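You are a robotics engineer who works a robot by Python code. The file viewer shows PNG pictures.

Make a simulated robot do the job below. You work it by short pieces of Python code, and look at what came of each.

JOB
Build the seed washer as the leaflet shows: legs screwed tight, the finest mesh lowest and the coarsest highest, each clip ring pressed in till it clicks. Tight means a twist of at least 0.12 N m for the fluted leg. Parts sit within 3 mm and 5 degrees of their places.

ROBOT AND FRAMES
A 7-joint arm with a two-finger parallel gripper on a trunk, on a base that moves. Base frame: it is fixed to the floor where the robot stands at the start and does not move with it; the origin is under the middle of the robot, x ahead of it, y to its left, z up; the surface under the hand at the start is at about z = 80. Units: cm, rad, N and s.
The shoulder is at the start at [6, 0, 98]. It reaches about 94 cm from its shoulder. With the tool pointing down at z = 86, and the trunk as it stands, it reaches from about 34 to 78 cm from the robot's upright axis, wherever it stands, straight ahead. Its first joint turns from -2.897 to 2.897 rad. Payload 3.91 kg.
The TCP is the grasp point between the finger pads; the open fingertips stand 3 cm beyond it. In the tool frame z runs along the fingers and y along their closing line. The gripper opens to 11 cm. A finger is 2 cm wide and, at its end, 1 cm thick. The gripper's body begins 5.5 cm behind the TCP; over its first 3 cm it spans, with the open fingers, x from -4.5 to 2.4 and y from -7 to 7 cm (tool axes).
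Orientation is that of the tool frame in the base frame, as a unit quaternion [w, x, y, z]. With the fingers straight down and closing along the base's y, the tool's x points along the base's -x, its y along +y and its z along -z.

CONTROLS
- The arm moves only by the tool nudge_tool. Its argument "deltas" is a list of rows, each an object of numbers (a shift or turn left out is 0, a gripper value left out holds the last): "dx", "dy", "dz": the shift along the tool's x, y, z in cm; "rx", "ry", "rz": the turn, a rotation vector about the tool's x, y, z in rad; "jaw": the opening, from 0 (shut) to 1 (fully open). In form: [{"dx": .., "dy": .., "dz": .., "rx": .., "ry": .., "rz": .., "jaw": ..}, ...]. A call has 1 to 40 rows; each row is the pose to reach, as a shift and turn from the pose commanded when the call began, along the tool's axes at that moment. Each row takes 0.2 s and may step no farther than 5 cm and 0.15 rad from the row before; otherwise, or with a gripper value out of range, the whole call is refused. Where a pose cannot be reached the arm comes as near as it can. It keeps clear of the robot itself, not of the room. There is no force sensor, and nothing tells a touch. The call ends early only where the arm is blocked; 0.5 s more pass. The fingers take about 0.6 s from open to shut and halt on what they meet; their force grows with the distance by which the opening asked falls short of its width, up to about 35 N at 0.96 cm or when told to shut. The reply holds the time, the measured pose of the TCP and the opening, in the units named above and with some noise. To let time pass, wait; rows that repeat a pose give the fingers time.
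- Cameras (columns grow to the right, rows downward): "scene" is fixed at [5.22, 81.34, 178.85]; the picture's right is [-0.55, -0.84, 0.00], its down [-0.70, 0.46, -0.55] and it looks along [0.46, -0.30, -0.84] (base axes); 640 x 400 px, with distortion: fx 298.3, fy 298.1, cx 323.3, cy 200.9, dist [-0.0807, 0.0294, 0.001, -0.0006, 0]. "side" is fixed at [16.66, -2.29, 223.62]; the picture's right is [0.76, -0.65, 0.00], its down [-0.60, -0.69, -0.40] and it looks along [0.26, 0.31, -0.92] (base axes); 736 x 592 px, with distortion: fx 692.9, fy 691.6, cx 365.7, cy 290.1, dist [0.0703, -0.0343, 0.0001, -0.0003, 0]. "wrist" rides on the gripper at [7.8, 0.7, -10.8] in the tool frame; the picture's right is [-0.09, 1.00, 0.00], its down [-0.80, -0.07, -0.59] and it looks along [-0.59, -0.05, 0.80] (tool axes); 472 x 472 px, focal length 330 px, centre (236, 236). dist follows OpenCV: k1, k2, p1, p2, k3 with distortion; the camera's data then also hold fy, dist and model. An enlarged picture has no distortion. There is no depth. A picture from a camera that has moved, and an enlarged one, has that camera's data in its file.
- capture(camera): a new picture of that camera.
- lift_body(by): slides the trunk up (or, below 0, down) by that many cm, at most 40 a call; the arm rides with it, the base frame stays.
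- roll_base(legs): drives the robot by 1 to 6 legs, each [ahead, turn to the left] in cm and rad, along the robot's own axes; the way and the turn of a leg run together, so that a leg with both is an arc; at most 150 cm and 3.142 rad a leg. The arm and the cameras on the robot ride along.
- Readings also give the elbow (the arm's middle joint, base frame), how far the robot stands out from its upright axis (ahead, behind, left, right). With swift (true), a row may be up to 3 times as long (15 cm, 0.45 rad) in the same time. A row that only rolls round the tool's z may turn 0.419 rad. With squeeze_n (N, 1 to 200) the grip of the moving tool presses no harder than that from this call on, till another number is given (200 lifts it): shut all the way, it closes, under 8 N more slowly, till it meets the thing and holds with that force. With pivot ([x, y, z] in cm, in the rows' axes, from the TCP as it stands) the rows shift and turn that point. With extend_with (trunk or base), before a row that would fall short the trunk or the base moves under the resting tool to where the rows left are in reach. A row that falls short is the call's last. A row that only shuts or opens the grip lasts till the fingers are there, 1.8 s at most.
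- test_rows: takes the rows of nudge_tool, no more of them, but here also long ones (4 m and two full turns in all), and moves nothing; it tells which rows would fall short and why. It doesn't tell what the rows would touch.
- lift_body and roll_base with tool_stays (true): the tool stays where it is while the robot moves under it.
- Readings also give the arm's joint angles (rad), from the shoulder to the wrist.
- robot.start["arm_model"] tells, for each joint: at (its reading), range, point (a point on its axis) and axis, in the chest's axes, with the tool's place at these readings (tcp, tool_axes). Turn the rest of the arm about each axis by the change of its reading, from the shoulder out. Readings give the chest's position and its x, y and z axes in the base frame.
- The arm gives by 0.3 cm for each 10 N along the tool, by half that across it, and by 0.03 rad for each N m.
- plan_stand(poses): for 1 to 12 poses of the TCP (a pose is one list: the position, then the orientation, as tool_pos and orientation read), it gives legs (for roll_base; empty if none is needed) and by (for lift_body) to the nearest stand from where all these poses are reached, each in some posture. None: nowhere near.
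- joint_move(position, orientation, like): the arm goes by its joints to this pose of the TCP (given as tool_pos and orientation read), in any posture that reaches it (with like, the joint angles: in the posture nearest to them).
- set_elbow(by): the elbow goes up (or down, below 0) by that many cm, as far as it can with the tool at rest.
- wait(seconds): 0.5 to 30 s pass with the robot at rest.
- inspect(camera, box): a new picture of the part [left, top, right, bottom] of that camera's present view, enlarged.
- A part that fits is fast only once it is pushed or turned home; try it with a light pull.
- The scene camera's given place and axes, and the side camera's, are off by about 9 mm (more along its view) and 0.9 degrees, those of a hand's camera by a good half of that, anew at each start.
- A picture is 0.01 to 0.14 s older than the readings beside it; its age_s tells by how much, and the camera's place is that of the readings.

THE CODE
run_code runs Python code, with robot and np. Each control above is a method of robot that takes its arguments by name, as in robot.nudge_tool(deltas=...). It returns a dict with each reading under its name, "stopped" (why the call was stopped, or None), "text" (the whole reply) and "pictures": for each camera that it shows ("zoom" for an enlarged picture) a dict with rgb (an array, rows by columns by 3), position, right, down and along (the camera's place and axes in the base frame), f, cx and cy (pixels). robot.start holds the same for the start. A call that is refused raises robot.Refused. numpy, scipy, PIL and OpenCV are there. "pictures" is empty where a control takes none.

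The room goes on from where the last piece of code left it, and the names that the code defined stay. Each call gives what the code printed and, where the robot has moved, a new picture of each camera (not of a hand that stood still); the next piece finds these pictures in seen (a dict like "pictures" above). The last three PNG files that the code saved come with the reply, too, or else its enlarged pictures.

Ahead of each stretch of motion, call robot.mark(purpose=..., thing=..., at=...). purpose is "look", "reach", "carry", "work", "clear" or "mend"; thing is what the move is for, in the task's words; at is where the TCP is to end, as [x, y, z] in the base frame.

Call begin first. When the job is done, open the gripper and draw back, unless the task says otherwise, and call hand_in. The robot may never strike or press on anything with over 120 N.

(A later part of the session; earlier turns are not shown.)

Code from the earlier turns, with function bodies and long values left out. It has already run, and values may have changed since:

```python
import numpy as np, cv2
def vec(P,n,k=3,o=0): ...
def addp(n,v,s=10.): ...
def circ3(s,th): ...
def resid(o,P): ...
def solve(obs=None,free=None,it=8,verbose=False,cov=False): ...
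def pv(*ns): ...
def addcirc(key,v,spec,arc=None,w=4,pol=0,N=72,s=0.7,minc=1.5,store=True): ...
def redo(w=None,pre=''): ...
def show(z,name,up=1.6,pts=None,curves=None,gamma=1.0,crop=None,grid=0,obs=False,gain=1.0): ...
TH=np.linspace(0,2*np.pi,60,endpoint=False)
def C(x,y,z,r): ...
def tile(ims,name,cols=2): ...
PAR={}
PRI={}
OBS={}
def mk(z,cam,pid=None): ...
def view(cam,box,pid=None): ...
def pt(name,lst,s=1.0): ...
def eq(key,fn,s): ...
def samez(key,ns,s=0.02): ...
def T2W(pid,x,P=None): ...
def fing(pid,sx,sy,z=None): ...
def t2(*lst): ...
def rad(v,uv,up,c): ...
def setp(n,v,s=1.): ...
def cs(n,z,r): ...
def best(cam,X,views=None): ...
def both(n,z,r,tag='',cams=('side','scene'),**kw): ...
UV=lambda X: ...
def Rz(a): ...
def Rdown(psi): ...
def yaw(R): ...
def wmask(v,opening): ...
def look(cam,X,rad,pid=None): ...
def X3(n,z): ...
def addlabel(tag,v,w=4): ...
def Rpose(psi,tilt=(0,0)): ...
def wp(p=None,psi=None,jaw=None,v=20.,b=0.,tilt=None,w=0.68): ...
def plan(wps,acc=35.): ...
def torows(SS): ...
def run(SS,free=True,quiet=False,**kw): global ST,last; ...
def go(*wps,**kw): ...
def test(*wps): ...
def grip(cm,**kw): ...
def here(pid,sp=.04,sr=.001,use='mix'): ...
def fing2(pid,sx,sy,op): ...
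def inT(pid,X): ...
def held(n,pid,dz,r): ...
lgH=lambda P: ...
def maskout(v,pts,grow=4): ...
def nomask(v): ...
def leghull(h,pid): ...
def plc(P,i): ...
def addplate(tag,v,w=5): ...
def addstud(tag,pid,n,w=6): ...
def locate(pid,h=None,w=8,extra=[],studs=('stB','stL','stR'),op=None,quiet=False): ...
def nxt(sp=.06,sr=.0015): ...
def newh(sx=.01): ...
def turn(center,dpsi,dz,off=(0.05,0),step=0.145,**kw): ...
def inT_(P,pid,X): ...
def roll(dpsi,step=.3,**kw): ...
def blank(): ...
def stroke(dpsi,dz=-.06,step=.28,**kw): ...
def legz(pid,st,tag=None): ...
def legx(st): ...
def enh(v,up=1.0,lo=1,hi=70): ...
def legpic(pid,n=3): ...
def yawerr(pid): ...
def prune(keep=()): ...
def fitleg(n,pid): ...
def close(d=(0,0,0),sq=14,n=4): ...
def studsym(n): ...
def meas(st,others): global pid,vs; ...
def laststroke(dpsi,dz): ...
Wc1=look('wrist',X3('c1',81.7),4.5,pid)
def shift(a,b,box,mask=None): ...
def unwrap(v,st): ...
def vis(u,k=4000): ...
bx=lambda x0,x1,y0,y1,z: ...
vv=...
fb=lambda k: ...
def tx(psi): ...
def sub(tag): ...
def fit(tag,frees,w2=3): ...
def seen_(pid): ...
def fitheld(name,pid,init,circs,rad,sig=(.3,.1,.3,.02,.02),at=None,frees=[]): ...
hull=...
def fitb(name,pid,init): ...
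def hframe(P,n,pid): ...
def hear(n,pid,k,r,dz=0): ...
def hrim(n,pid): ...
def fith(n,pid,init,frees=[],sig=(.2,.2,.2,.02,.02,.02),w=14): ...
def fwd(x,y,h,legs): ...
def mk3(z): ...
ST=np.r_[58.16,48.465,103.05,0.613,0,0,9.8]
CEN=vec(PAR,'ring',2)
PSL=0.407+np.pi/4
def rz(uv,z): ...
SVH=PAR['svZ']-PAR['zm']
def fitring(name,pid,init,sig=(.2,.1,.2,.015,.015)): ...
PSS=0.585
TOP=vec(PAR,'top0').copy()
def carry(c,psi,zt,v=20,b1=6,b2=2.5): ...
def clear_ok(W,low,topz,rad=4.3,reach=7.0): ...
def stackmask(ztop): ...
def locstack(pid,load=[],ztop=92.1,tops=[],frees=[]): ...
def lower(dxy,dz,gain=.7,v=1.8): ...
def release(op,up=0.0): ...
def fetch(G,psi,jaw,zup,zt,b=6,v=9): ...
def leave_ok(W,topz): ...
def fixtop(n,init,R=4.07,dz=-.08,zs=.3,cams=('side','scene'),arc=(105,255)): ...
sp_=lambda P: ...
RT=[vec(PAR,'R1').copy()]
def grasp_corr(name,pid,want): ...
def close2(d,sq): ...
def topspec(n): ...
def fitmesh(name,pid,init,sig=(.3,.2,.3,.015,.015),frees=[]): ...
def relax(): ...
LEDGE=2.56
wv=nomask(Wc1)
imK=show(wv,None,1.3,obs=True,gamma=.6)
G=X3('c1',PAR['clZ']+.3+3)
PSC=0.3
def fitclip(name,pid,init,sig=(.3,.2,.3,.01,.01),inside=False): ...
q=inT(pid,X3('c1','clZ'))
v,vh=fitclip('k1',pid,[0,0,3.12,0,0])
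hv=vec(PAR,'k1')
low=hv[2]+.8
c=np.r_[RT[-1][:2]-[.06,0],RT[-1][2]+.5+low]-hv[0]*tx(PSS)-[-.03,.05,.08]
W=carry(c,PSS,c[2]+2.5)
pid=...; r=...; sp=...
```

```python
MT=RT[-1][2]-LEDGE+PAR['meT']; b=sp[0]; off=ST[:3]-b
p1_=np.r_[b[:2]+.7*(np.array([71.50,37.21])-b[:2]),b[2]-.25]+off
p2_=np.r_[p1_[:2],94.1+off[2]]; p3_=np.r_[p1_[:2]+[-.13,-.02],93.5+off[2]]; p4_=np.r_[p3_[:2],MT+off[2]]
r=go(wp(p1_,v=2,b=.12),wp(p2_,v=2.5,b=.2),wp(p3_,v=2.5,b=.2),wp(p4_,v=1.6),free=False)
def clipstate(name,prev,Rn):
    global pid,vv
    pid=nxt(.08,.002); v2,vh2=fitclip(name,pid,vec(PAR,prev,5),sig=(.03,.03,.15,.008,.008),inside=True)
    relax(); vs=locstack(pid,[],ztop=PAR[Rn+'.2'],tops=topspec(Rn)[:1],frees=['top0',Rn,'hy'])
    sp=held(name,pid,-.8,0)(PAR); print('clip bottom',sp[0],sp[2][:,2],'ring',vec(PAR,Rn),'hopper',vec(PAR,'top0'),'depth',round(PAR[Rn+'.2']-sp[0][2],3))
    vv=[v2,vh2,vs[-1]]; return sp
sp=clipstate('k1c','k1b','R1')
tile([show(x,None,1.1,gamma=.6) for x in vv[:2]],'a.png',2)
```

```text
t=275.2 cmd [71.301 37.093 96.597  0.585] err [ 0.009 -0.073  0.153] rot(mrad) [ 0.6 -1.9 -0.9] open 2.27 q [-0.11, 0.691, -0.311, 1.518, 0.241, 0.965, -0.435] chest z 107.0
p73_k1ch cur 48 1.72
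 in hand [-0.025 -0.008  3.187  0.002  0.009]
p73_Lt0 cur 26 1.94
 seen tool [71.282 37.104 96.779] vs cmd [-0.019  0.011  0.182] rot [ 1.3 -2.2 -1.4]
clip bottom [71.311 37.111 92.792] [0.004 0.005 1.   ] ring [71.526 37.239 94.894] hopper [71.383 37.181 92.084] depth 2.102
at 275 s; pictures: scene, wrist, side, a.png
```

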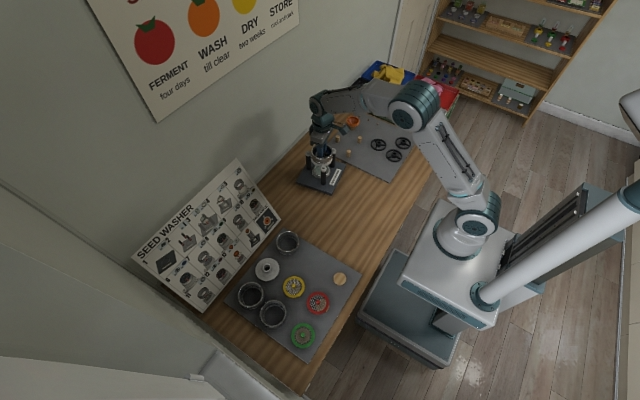

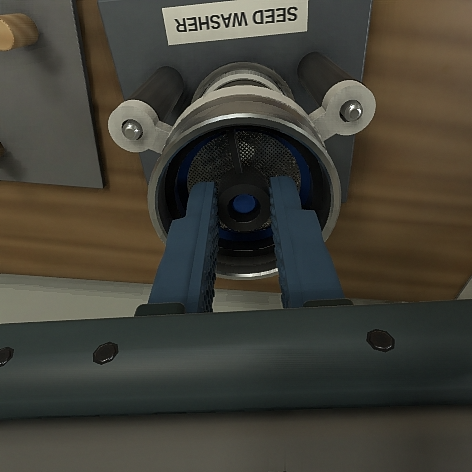

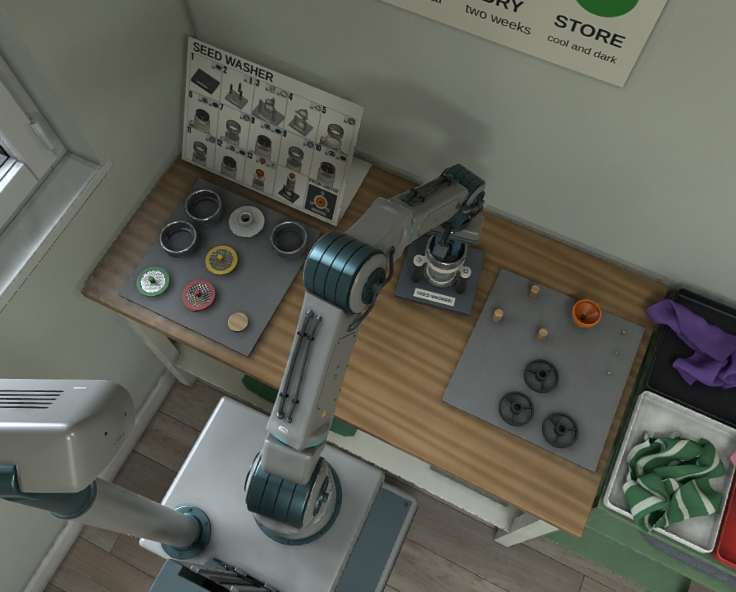

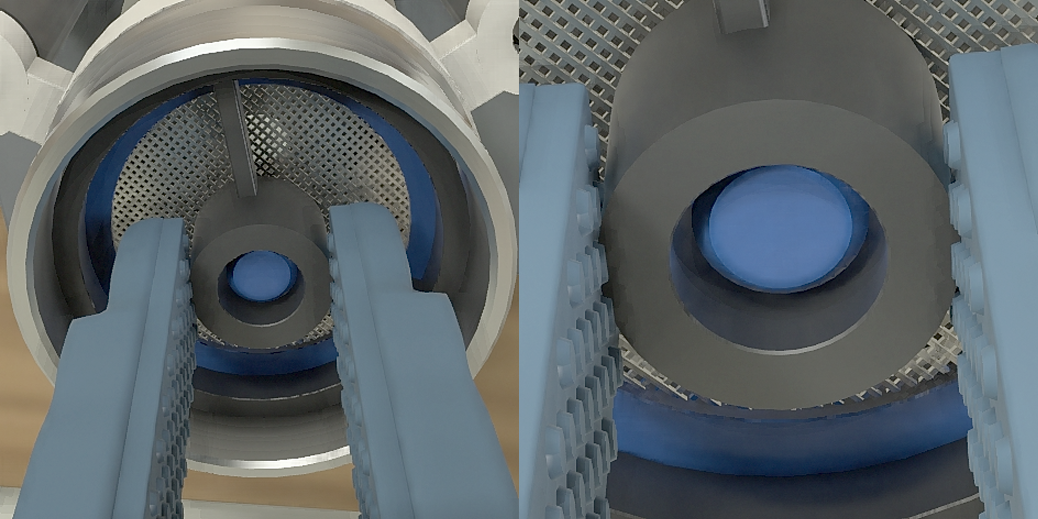

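```python
def clipstate(name,prev,Rn,same=False,guess=None):
    global pid,vv
    if not same: pid=nxt(.08,.002)
    v2,vh2=fitclip(name,pid,vec(PAR,prev,5),sig=(.02,.03,.15,.008,.008),inside=True)
    if guess is not None: PAR[Rn+'.0'],PAR[Rn+'.1']=guess
    relax(); vs=locstack(pid,[],ztop=PAR[Rn+'.2'],tops=topspec(Rn),frees=['top0',Rn,'hy'])
    sp=held(name,pid,-.8,0)(PAR); print('clip bottom',sp[0],sp[2][:,2],'ring',vec(PAR,Rn),'hopper',vec(PAR,'top0'),'depth',round(PAR[Rn+'.2']-sp[0][2],3))
    vv=[v2,vh2,vs[-2],vs[-1]]; return sp
sp=clipstate('k1c','k1b','R1',same=True,guess=(71.38,37.15)); vv0=vv
robot.mark(purpose='work',thing='clip ring',at=[ST[0],ST[1],ST[2]])
r=go(wp(ST[:3]+[0,0,-.65],v=1.0),free=False)
sp=clipstate('k1d','k1c','R1')
tile([show(vv0[1],None,.9,gamma=.6),show(vv[1],None,.9,gamma=.6),show(vv[2],None,.9,gamma=.6,obs=True)],'a.png',3)
```

```text
p73_k1ch cur 48 1.86
 in hand [-0.021 -0.008  3.18   0.002  0.009]
 seen tool [71.275 37.094 96.789] vs cmd [-0.026  0.001  0.191] rot [ 1.8 -2.7 -1.5]
clip bottom [71.302 37.101 92.809] [0.004 0.005 1.   ] ring [71.337 37.119 94.889] hopper [71.378 37.175 92.091] depth 2.08
t=276.1 cmd [71.301 37.093 95.947  0.585] err [ 0.009 -0.053  0.793] rot(mrad) [ 1.2 -3.8 -0.9] open 2.27 q [-0.108, 0.695, -0.311, 1.515, 0.241, 0.965, -0.435] chest z 107.02
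p74_k1dh cur 48 1.89
 in hand [-0.026 -0.009  3.179  0.001  0.007]
 seen tool [71.277 37.117 96.778] vs cmd [-0.024  0.024  0.831] rot [ 2.2 -4.3 -1.4]
clip bottom [71.317 37.129 92.799] [0.001 0.003 1.   ] ring [71.34  37.144 94.89 ] hopper [71.385 37.179 92.092] depth 2.091
at 276 s; pictures: scene, wrist, side, a.png
```

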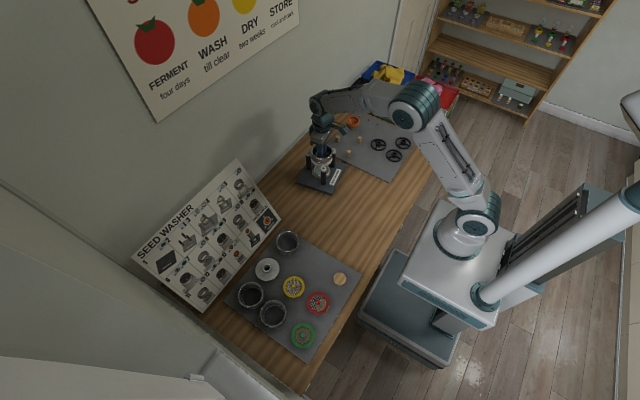

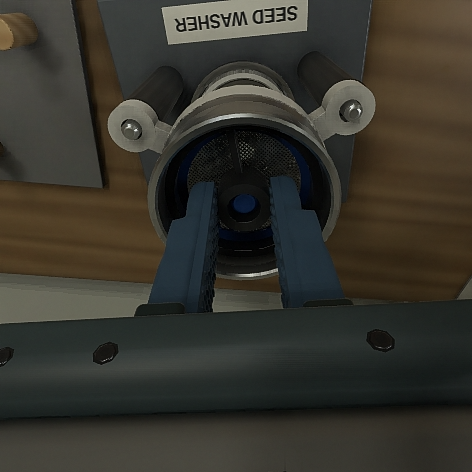

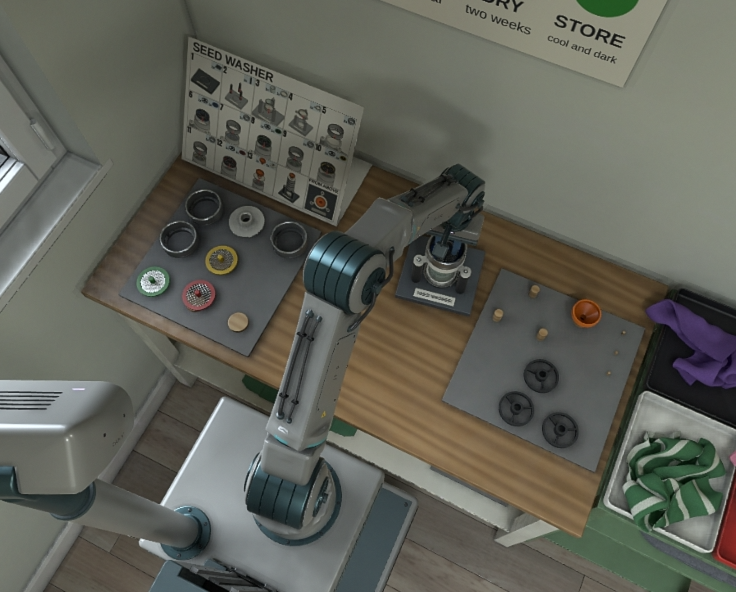

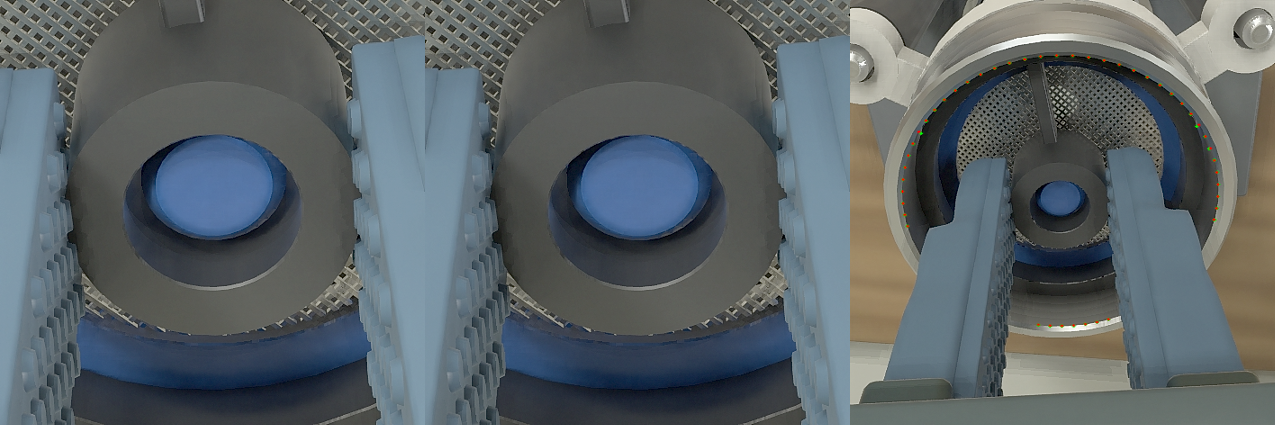

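```python
zc0=96.78-.07
r=go(wp([ST[0],ST[1],zc0-1.35],v=1.0),free=False)
vv0=vv; sp=clipstate('k1e','k1d','R1')
tile([show(vv0[1],None,.9,gamma=.6),show(vv[1],None,.9,gamma=.6),show(vv[0],None,.9,gamma=.6)],'a.png',3)
```

```text
t=277.0 cmd [71.301 37.093 95.36   0.585] err [-0.001 -0.053  1.36 ] rot(mrad) [  4.  -13.4  -0.9] open 2.27 q [-0.108, 0.695, -0.311, 1.517, 0.241, 0.958, -0.433] chest z 107.02
p75_k1eh cur 48 1.26
 in hand [-0.034 -0.008  3.197 -0.001  0.014]
 seen tool [71.24  37.096 96.761] vs cmd [-0.062  0.004  1.401] rot [  4.  -12.3  -1.9]
clip bottom [71.312 37.119 92.765] [0.    0.003 1.   ] ring [71.316 37.127 94.896] hopper [71.37  37.167 92.086] depth 2.131
at 277 s; pictures: scene, wrist, side, a.png
```

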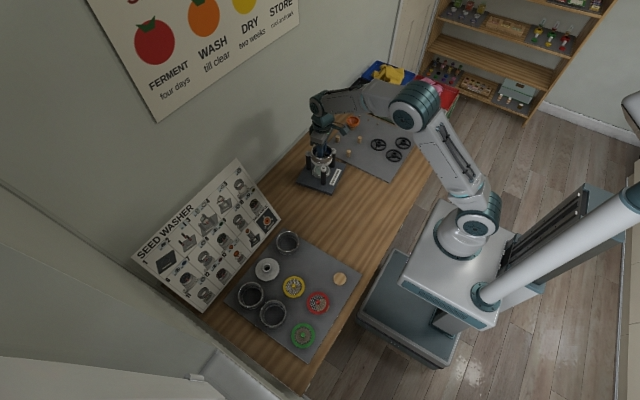

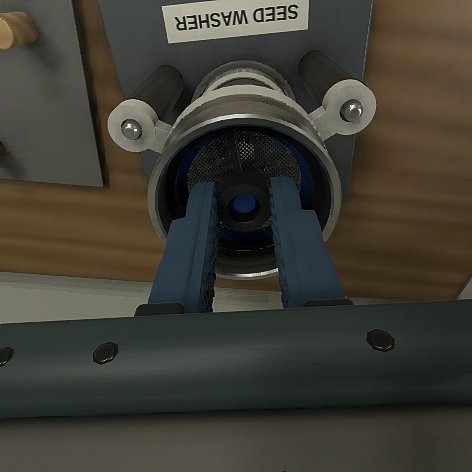

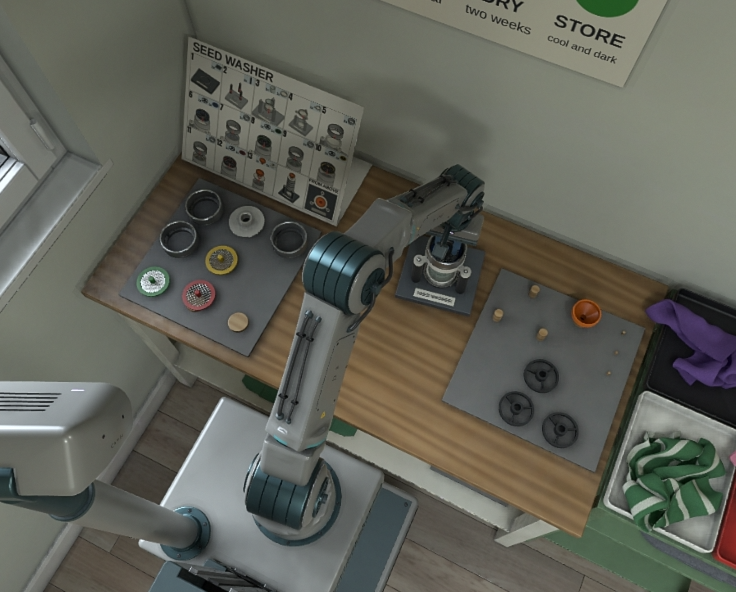

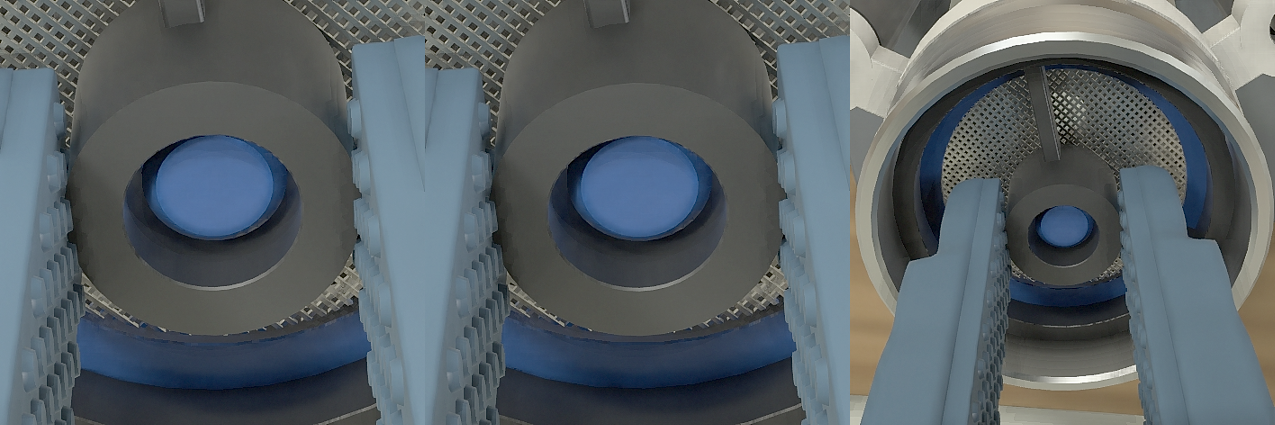

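```python
def pullcheck(name,prev,Rn):
    global pid,vv
    pid=nxt(.08,.002); v2,vh2=fitclip(name,pid,vec(PAR,prev,5),sig=(.02,.03,.15,.008,.008),inside=True)
    vs=locstack(pid,[],ztop=PAR[Rn+'.2']+.3)
    n=Rn+'u'; setp(n,vec(PAR,Rn)+[0,0,.12],[.15,.15,.3]); v=look('wrist',vec(PAR,n),5,pid); t=pid+'_U'
    for i,(s_,arc,pol) in enumerate(topspec(n)): addcirc(t+str(i),v,s_,arc=arc,w=9,pol=pol)
    fit(t,[n]); sp=held(name,pid,-.8,0)(PAR)
    print('clip bottom',sp[0],'ring',vec(PAR,n),'ring rose',round(PAR[n+'.2']-PAR[Rn+'.2'],3),'depth',round(PAR[n+'.2']-sp[0][2],3)); vv=[v2,vh2,v]
    return PAR[n+'.2']-PAR[Rn+'.2'],PAR[n+'.2']-sp[0][2]
r=go(wp([ST[0],ST[1],zc0+.3],v=2.0),free=False)
vv0=vv; rose,dep=pullcheck('k1f','k1d','R1')
tile([show(vv0[1],None,.9,gamma=.6),show(vv[1],None,.9,gamma=.6),show(vv[2],None,.9,gamma=.6,obs=True)],'a.png',3)
```

```text
t=278.4 cmd [71.301 37.093 97.01   0.585] err [0.029 0.067 0.06 ] rot(mrad) [ 1.2 -3.8  1.6] open 2.27 q [-0.11, 0.688, -0.311, 1.513, 0.236, 0.974, -0.429] chest z 107.05
p76_k1fh cur 48 1.47
 in hand [-0.033 -0.007  3.148 -0.001  0.011]
p76_Lpl1 cur 17 1.03
 seen tool [71.282 37.144 97.099] vs cmd [-0.019  0.051  0.089] rot [ 0.5 -4.3 -0.5]
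p76_U0 cur 41 1.21
clip bottom [71.322 37.154 93.151] ring [71.432 37.256 94.879] ring rose -0.017 depth 1.727
at 278 s; pictures: scene, wrist, side, a.png
```

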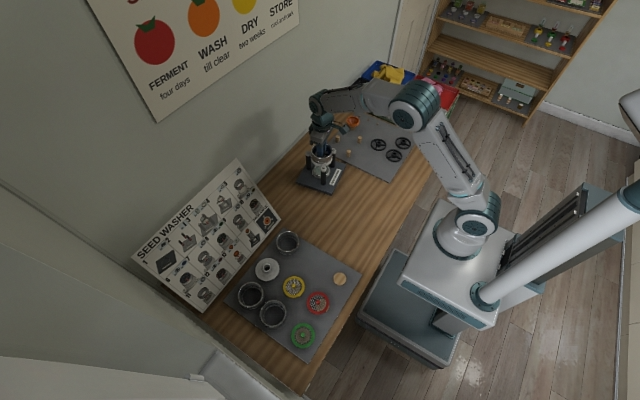

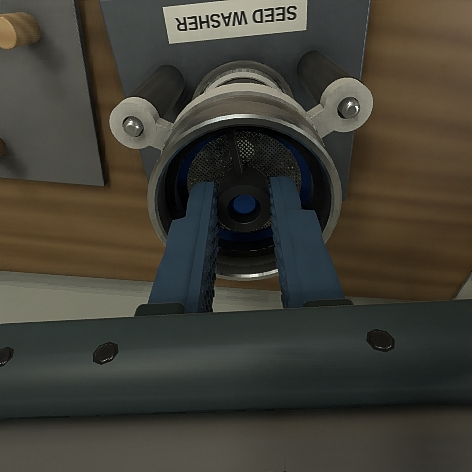

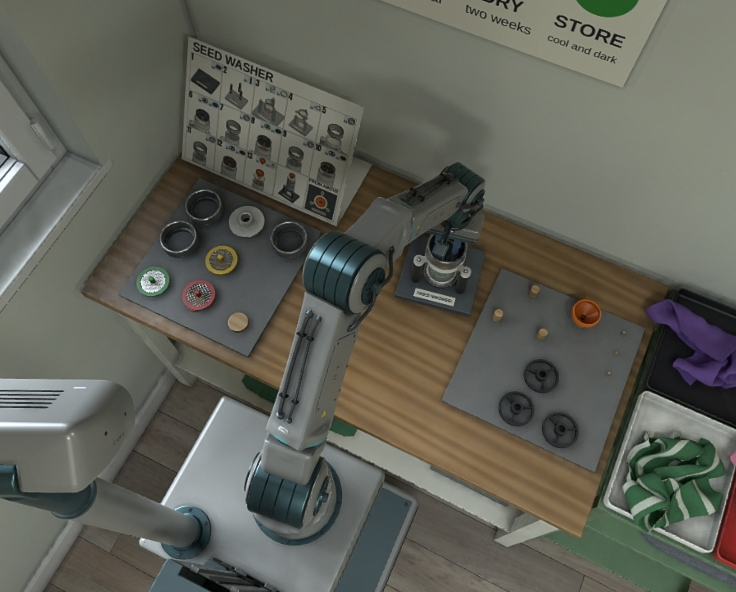

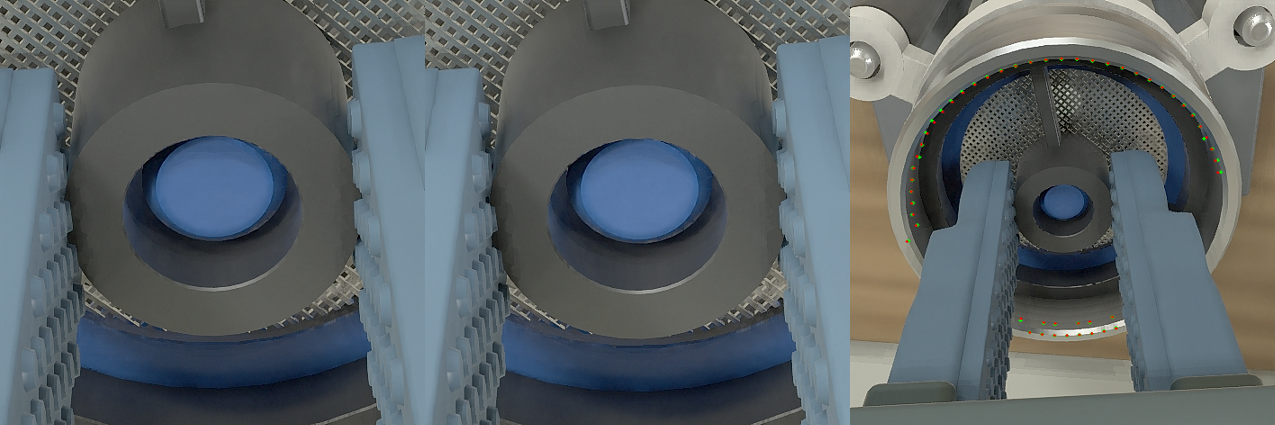

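```python
def ringrise(Rn,v,guess):
    out=[]
    for g in (0.,guess):
        n=Rn+'u'; setp(n,vec(PAR,Rn)+[0,0,g],[.1,.1,.2]); t=v['pid']+'_U'
        addcirc(t+'0',v,topspec(n)[0][0],w=3,pol=1); addcirc(t+'1',v,topspec(n)[1][0],arc=(60,300),w=3)
        solve(sub(t),lambda k:k.startswith(n+'.')); redo(3,t); solve(sub(t),lambda k:k.startswith(n+'.'))
        rr=np.concatenate([resid(o,PAR)*o['s'] for o in sub(t).values()]); out.append(((np.abs(rr)<.8).sum(),vec(PAR,n).copy())); print('  guess',g,'inliers',out[-1][0],'of',len(rr),out[-1][1])
    b=max(out,key=lambda a:a[0])[1]; setp(Rn+'u',b,.2); return b
ru=ringrise('R1',vv[2],.33); print('rose',ru[2]-PAR['R1.2'])
vC=look('scene',TOP+[0,0,1],5)
tile([show(vv0[0],None,1.1,gamma=.6,grid=50),show(vv[0],None,1.1,gamma=.6,grid=50,curves=[circ3(topspec('R1u')[0][0](PAR),TH)]),show(vC,None,2.2,gamma=.7,crop=[210,90,430,320])],'a.png',3)
```

```text
guess 0.0 inliers 23 of 52 [71.379 37.131 94.777]
  guess 0.33 inliers 50 of 70 [71.335 37.164 95.278]
rose 0.38276972957994815
at 278 s; pictures: a.png
```

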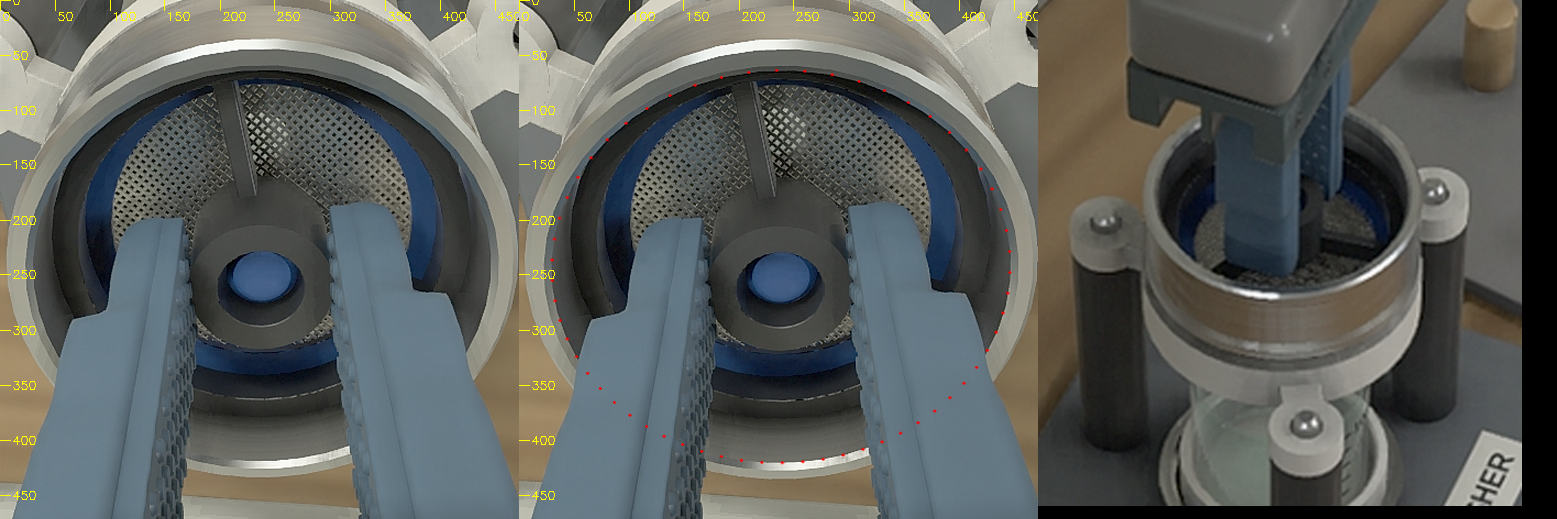

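```python
r=go(wp([ST[0],ST[1]+.02,zc0-.1],v=1.2),free=False)
robot.mark(purpose='clear',thing='clip ring',at=[ST[0],ST[1],101])
r=release(3.6)
sp=clipstate('k1g','k1d','R1'); RT[-1]=vec(PAR,'R1').copy()
def fetch_ring(n):
    global r,pid
    G=X3(n,PAR['svZ']+.9)+[-.0,.05,0]; robot.mark(purpose='reach',thing='sieve ring',at=list(G))
    W=fetch(G,PSL,9.9,RT[-1][2]+3+3.5,97,b=6)
    W.insert(1,wp(ST[:3]*.7+.3*G+[0,0,0],jaw=ST[6],b=3)) if False else None
    assert 'every row' in test(*W) and leave_ok(W,RT[-1][2])
    r=go(*W); pid=nxt(); q=inT(pid,X3(n,PAR['svZ']-.08)+[-.05,.13,0])
    return fitring('g'+n,pid,[*q,0,0],sig=(.3,.3,.2,.004,.004))
v=fetch_ring('r1'); show(v,'a.png',1.2,obs=True,gamma=.7)
```

```text
t=279.1 cmd [71.301 37.113 96.61   0.585] err [0.039 0.037 0.08 ] rot(mrad) [-2.7 -5.  -0.9] open 2.27 q [-0.108, 0.691, -0.309, 1.52, 0.237, 0.963, -0.431] chest z 107.06
t=279.7 cmd [71.301 37.113 96.61   0.585] err [0.039 0.047 0.09 ] rot(mrad) [-2.7 -5.  -0.9] open 3.56 q [-0.108, 0.691, -0.309, 1.52, 0.237, 0.963, -0.431] chest z 107.05
p77_k1gh cur 48 1.43
 in hand [-0.02  -0.014  3.169 -0.     0.008]
 seen tool [71.257 37.135 96.738] vs cmd [-0.045  0.022  0.128] rot [-2.4 -4.7 -1.3]
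clip bottom [71.295 37.121 92.77 ] [0.002 0.006 1.   ] ring [71.308 37.133 94.889] hopper [71.375 37.189 92.094] depth 2.119
18 rows: every row is in reach
fingertips over the stack 2.38
t=283.7 cmd [50.488 65.444 85.019  1.192] err [-0.008  0.096  0.011] rot(mrad) [ 2.2 -3.3  1.4] open 9.88 q [-0.606, 0.86, -0.119, 1.552, 0.134, 0.733, -0.344] chest z 107.03
 in hand [ 0.085 -0.047  0.892 -0.001  0.005]
at 284 s; pictures: scene, wrist, side, a.png
```

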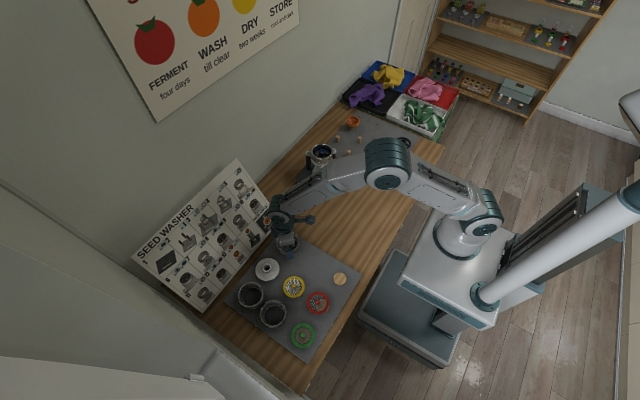

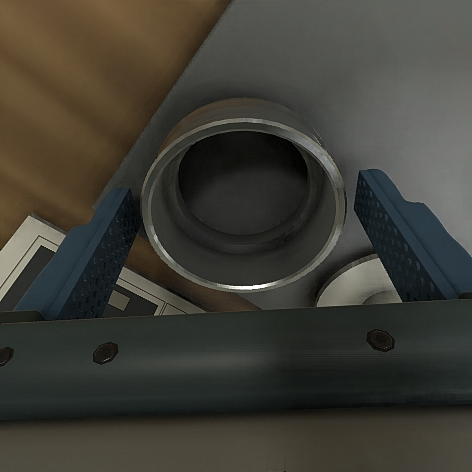

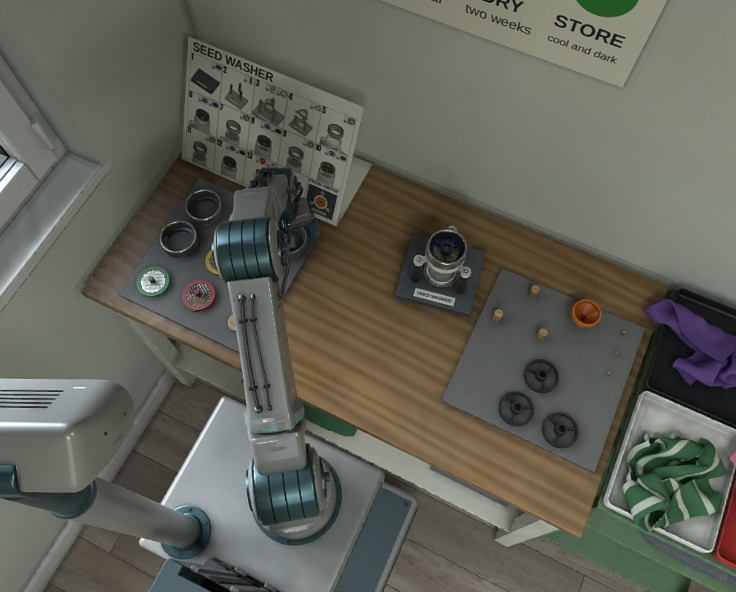

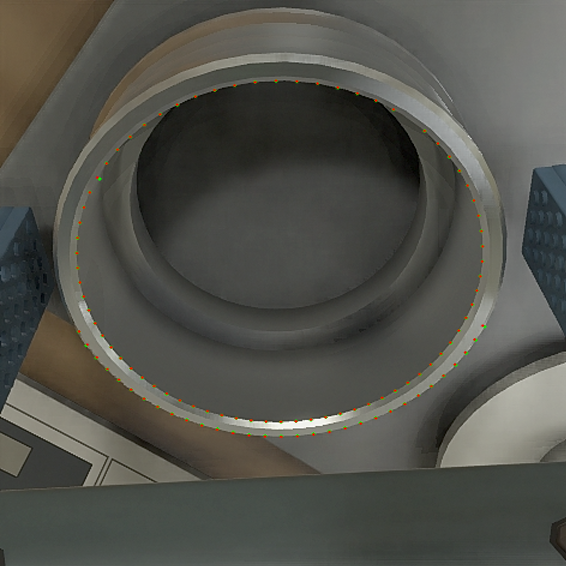

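```python
def sidetop(Rn):
    n=Rn+'s'; setp(n,vec(PAR,Rn),[.3,.3,.01]); v=look('side',vec(PAR,n),4.5); addcirc(n+'_',v,topspec(n)[0][0],w=4,pol=1); fit(n+'_',[n],2); print(' side camera:',vec(PAR,n),'model',vec(PAR,Rn)); return v
def carry_ring(gn,k):
    global r,pid,vv,sp
    r=close2(grasp_corr(gn,pid,[0,0,PAR[gn+'.2']]),14)
    pid=nxt(); h=f'G{k}'; v=fitring(h,pid,[0,0,PAR[gn+'.2'],0,0])
    hv=vec(PAR,h); low=hv[2]+SVH; c=np.r_[RT[-1][:2],RT[-1][2]+.55+low]-hv[0]*tx(PSS)-[-.06,.03,.03]
    W=carry(c,PSS,c[2]+2.5)
    assert 'every row' in test(*W) and clear_ok(W,low,RT[-1][2]) and 7.7<r['opening']<8.5
    robot.mark(purpose='carry',thing='sieve ring',at=[c[0],c[1],c[2]-1.2]); r=go(*W)
    pid=nxt(.08,.002); v2=fitring(h+'b',pid,vec(PAR,h,5),sig=(.05,.03,.05,.008,.008)); vs=locstack(pid,[hull(h+'b',pid,4.12,0,-2.7)],ztop=RT[-1][2])
    sp=held(h+'b',pid,-SVH,0)(PAR); print('spigot',sp[0],sp[2][:,2],'top',RT[-1]); vv=[v2]+vs
vS=sidetop('R1')
carry_ring('gr1',2)
tile([show(x,None,.8,obs=True,gamma=.8) for x in vv[:2]]+[show(vS,None,1.2,gamma=.6,crop=[210,140,530,450])],'a.png',3)
```

```text
side camera: [71.27  37.092 94.889] model [71.308 37.133 94.889]
t=285.2 cmd [50.505 65.382 85.019  1.192] err [0.025 0.088 0.021] rot(mrad) [ 2.2 -3.3  1.4] open 8.04 q [-0.606, 0.859, -0.119, 1.555, 0.133, 0.733, -0.344] chest z 107.03
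 in hand [-0.022  0.014  0.889  0.003  0.013]
17 rows: every row is in reach
least clearance over the stack 2.68
t=289.2 cmd [71.35  37.091 99.655  0.585] err [ 0.    -0.031  0.175] rot(mrad) [ 0.6 -1.9  1.6] open 8.04 q [-0.112, 0.653, -0.316, 1.492, 0.222, 1.03, -0.422] chest z 107.13
 in hand [-0.037 -0.001  0.886 -0.001  0.016]
 seen tool [71.237 37.095 99.806] vs cmd [-0.113  0.004  0.152] rot [-1.1 -1.4 -0.2]
spigot [71.229 37.083 95.564] [0.012 0.009 1.   ] top [71.308 37.133 94.889]
at 289 s; pictures: scene, wrist, side, a.png
```

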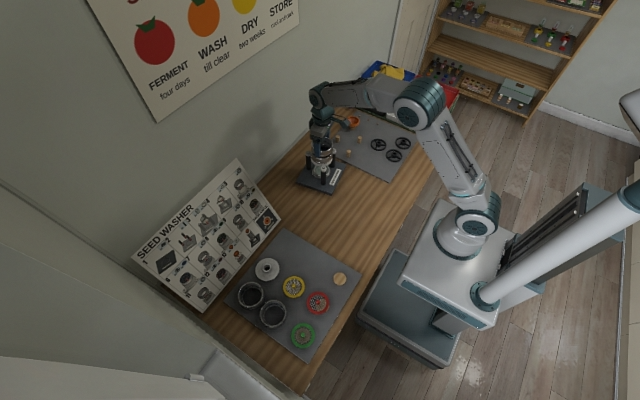

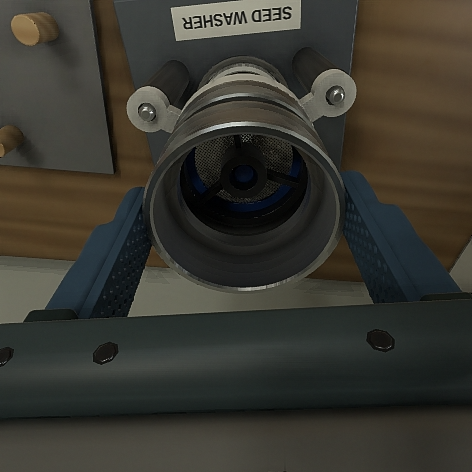

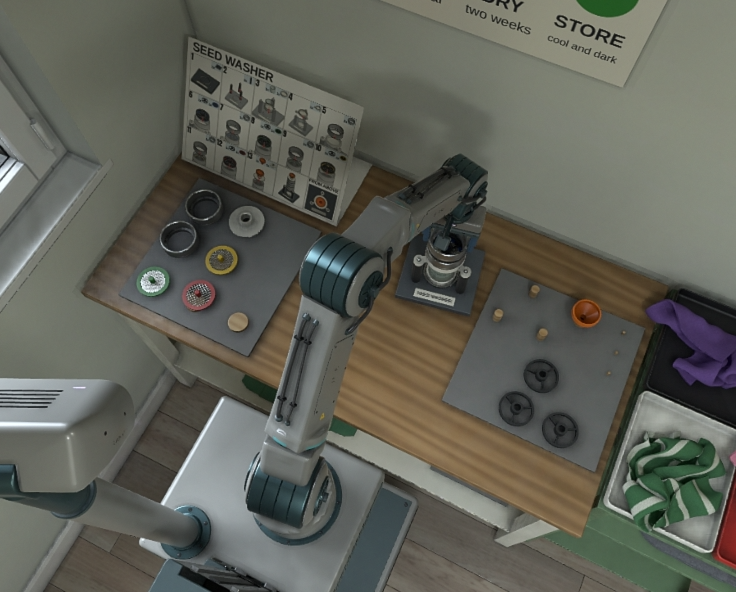

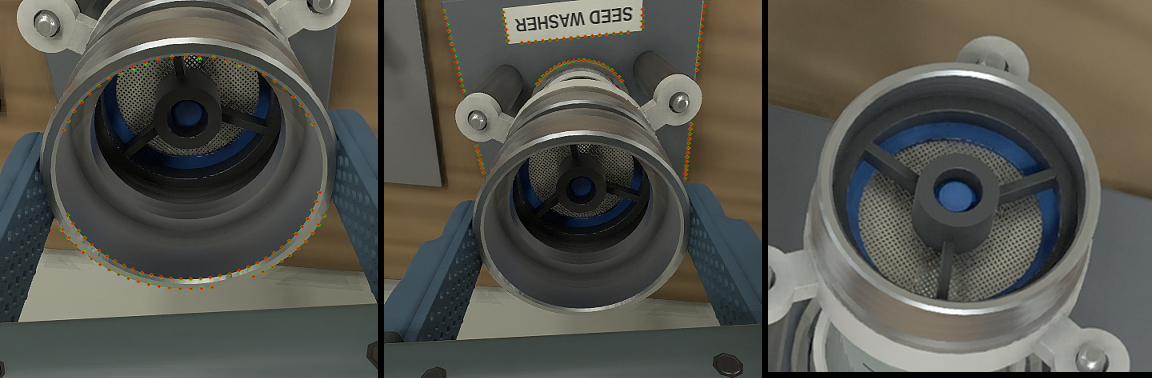

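```python
def seat_ring(k,aim=None):
    global r,pid,vv,sp
    h=f'G{k}'; aim=RT[-1][:2]*.7+.3*CEN if aim is None else aim
    top=held(h+'b',pid,0,0)(PAR)[0]; cur=(sp[0][:2]+top[:2])/2
    r=lower(aim-cur,RT[-1][2]-.55-.2-sp[0][2])
    pid=nxt(.08,.002); v2=fitring(h+'c',pid,vec(PAR,h+'b',5),sig=(.05,.03,.1,.01,.01)); vs=locstack(pid,[hull(h+'c',pid,4.12,0,-2.7)],ztop=RT[-1][2])
    sp=held(h+'c',pid,0,0)(PAR); print('ring top',sp[0],sp[2][:,2],'pitch',round(sp[0][2]-RT[-1][2],3)); vv=[v2]+vs
    return sp[0][2]-RT[-1][2]
def leave_ring(k):
    global r,pid,vv,sp
    h=f'G{k}'; robot.mark(purpose='clear',thing='sieve ring',at=[ST[0],ST[1],ST[2]+5])
    r=release(9.6,.12)
    pid=nxt(.08,.002); v2=fitring(h+'d',pid,vec(PAR,h+'c',5),sig=(.1,.1,.1,.01,.01)); vs=locstack(pid,[hull(h+'d',pid,4.12,0,-2.7)],ztop=RT[-1][2])
    sp=held(h+'d',pid,0,0)(PAR); print(f'ring {k} top',sp[0],sp[2][:,2],'pitch',round(sp[0][2]-RT[-1][2],3)); setp(f'R{k}',sp[0],.1); RT.append(sp[0].copy())
def fetch_mesh(n):
    global r,pid
    G=X3(n,85.2)+[.0,.02,0]; robot.mark(purpose='reach',thing=n+' mesh',at=list(G))
    W=fetch(G,PSL,3.4,RT[-1][2]+3+3,95 if RT[-1][2]<99 else 98)
    assert 'every row' in test(*W) and leave_ok(W,RT[-1][2])
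    r=go(*W); pid=nxt(); q=inT(pid,X3(n,81.86)); return fitmesh('m'+n,pid,[*q,0,0],sig=(.3,.3,.2,.004,.004))
pitch=seat_ring(2)
if abs(pitch-2.81)<.12:
    leave_ring(2); v=fetch_mesh('green'); vS=sidetop('R2')
    tile([show(v,None,1.1,obs=True,gamma=.8),show(vS,None,1.2,gamma=.6,crop=[170,140,570,560])],'a.png',2)
else: tile([show(x,None,.8,obs=True,gamma=.8) for x in vv[:2]],'a.png',2)
```

```text
t=290.5 cmd [71.392 37.128 98.229  0.585] err [-0.082  0.032  0.451] rot(mrad) [ 0.6 -1.9  1.6] open 8.04 q [-0.108, 0.672, -0.311, 1.497, 0.227, 1.005, -0.424] chest z 107.15
 in hand [-0.031 -0.004  0.88  -0.002  0.015]
 seen tool [71.316 37.187 98.646] vs cmd [-0.075  0.059  0.417] rot [-0.6 -2.6 -0.4]
ring top [71.346 37.2   97.767] [0.011 0.008 1.   ] pitch 2.878
t=291.3 cmd [71.392 37.128 98.349  0.585] err [-0.112  0.122 -0.089] rot(mrad) [ 1.2 -3.8  1.6] open 9.64 q [-0.108, 0.67, -0.309, 1.503, 0.227, 1.0, -0.424] chest z 107.13
 in hand [-0.101  0.022  0.694 -0.003  0.013]
 seen tool [71.281 37.13  98.444] vs cmd [-0.111  0.002  0.094] rot [-0.9 -3.  -0.4]
ring 2 top [71.355 37.204 97.75 ] [0.01  0.006 1.   ] pitch 2.861
24 rows: every row is in reach
fingertips over the stack 1.86
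t=296.5 cmd [21.494 77.199 85.2    1.192] err [-0.194  0.131 -0.2  ] rot(mrad) [-1.7 -1.1  3. ] open 3.51 q [-1.115, 0.883, -0.063, 1.496, 0.068, 0.766, 0.253] chest z 107.09
 in hand [ 0.015 -0.136  3.149 -0.001 -0.002]
 side camera: [71.317 37.154 97.75 ] model [71.355 37.204 97.75 ]
at 296 s; pictures: scene, wrist, side, a.png
```

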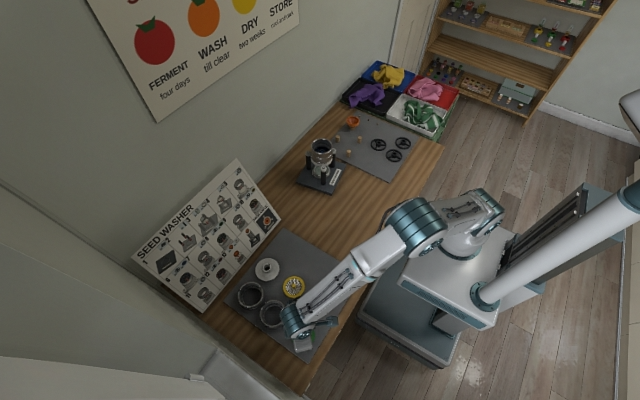

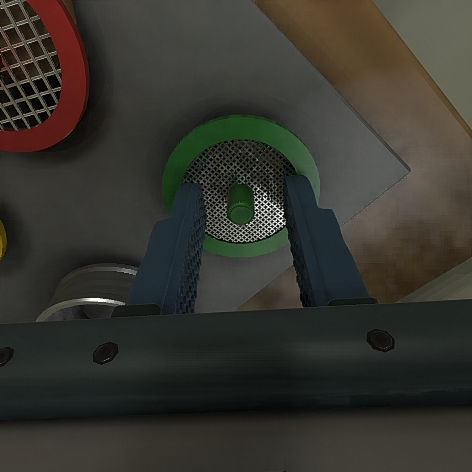

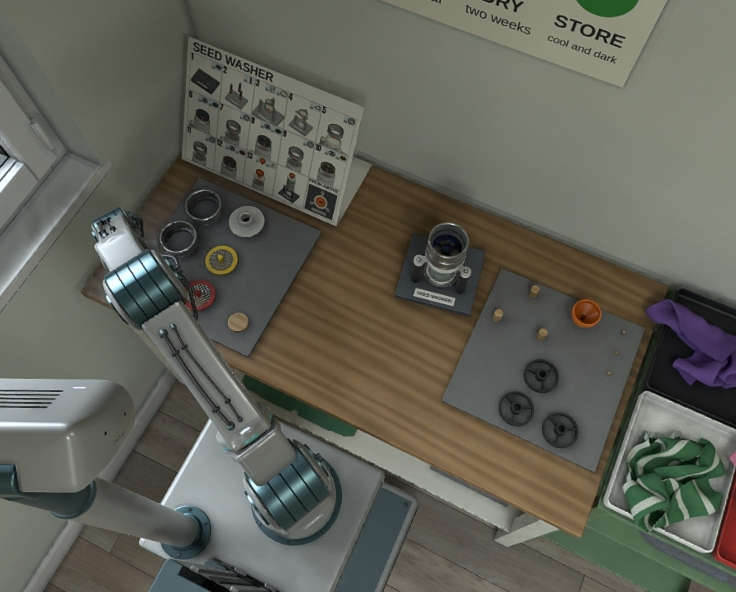

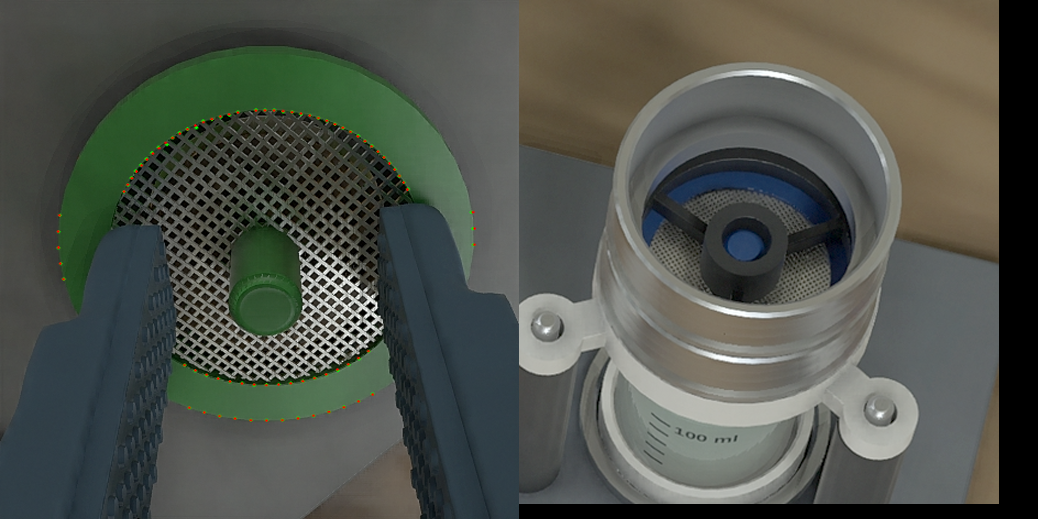

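```python
def settle_top(k,z):
    m=(vec(PAR,f'R{k}')+vec(PAR,f'R{k}s'))/2; m[:2]+=(m[2]-z)*np.array([.5,.35]); m[2]=z; setp(f'R{k}',m,.1); RT[-1]=m.copy(); print('ring',k,m)
settle_top(2,97.72)
def carry_mesh(n,k):
    global r,pid,vv,sp
    r=close2(grasp_corr('m'+n,pid,[0,0,3.2]),12)
    pid=nxt(); h=f'M{k}'; v=fitmesh(h,pid,[0,0,3.2,0,0],sig=(.2,.05,.2,.006,.006))
    hv=vec(PAR,h); low=hv[2]+PAR['meT']; c=np.r_[RT[-1][:2],RT[-1][2]+.5+low]-hv[0]*tx(PSS)-[-.08,.0,.12]
    W=carry(c,PSS,c[2]+2.5)
    assert 'every row' in test(*W) and clear_ok(W,low,RT[-1][2]) and .9<r['opening']<1.3
    robot.mark(purpose='carry',thing=n+' mesh',at=[c[0],c[1],c[2]-3]); r=go(*W)
    pid=nxt(.08,.002); v2=fitmesh(h+'b',pid,vec(PAR,h,5),sig=(.05,.03,.05,.008,.008))
    vs=locstack(pid,[hull(h+'b',pid,3.62,0,-.4)],ztop=RT[-1][2],tops=topspec(f'R{k}')[:1])
    sp=held(h+'b',pid,-PAR['meT'],0)(PAR); print('mesh bottom',sp[0],sp[2][:,2],'ring',RT[-1]); vv=[v2,vs[0],vs[-1]]
carry_mesh('green',2)
tile([show(x,None,.8,obs=True,gamma=.8) for x in vv],'a.png',3)
```

```text
ring 2 [71.351 37.189 97.72 ]
t=298.8 cmd [21.592 77.151 85.252  1.192] err [-0.112  0.159 -0.152] rot(mrad) [-3.3 -2.2  3. ] open 1.1 q [-1.112, 0.883, -0.063, 1.494, 0.066, 0.77, 0.251] chest z 107.09
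p84_M2j cur 40 1.49
 in hand [-0.04  -0.001  3.257 -0.     0.001]
25 rows: every row is in reach
least clearance over the stack 2.59
t=304.4 cmd [ 71.398  37.168 101.733   0.585] err [-0.018  0.242  0.017] rot(mrad) [0.  0.  5.4] open 1.1 q [-0.14, 0.642, -0.358, 1.459, 0.239, 1.086, -0.433] chest z 107.13
 in hand [-0.01  -0.003  3.244 -0.001 -0.003]
p85_Lpl1 cur 18 1.04
 seen tool [ 71.36   37.293 101.803] vs cmd [-0.038  0.125  0.07 ] rot [-1.8 -0.5  3.6]
mesh bottom [71.373 37.29  98.183] [-0.002 -0.     1.   ] ring [71.351 37.189 97.72 ]
at 304 s; pictures: scene, wrist, side, a.png
```

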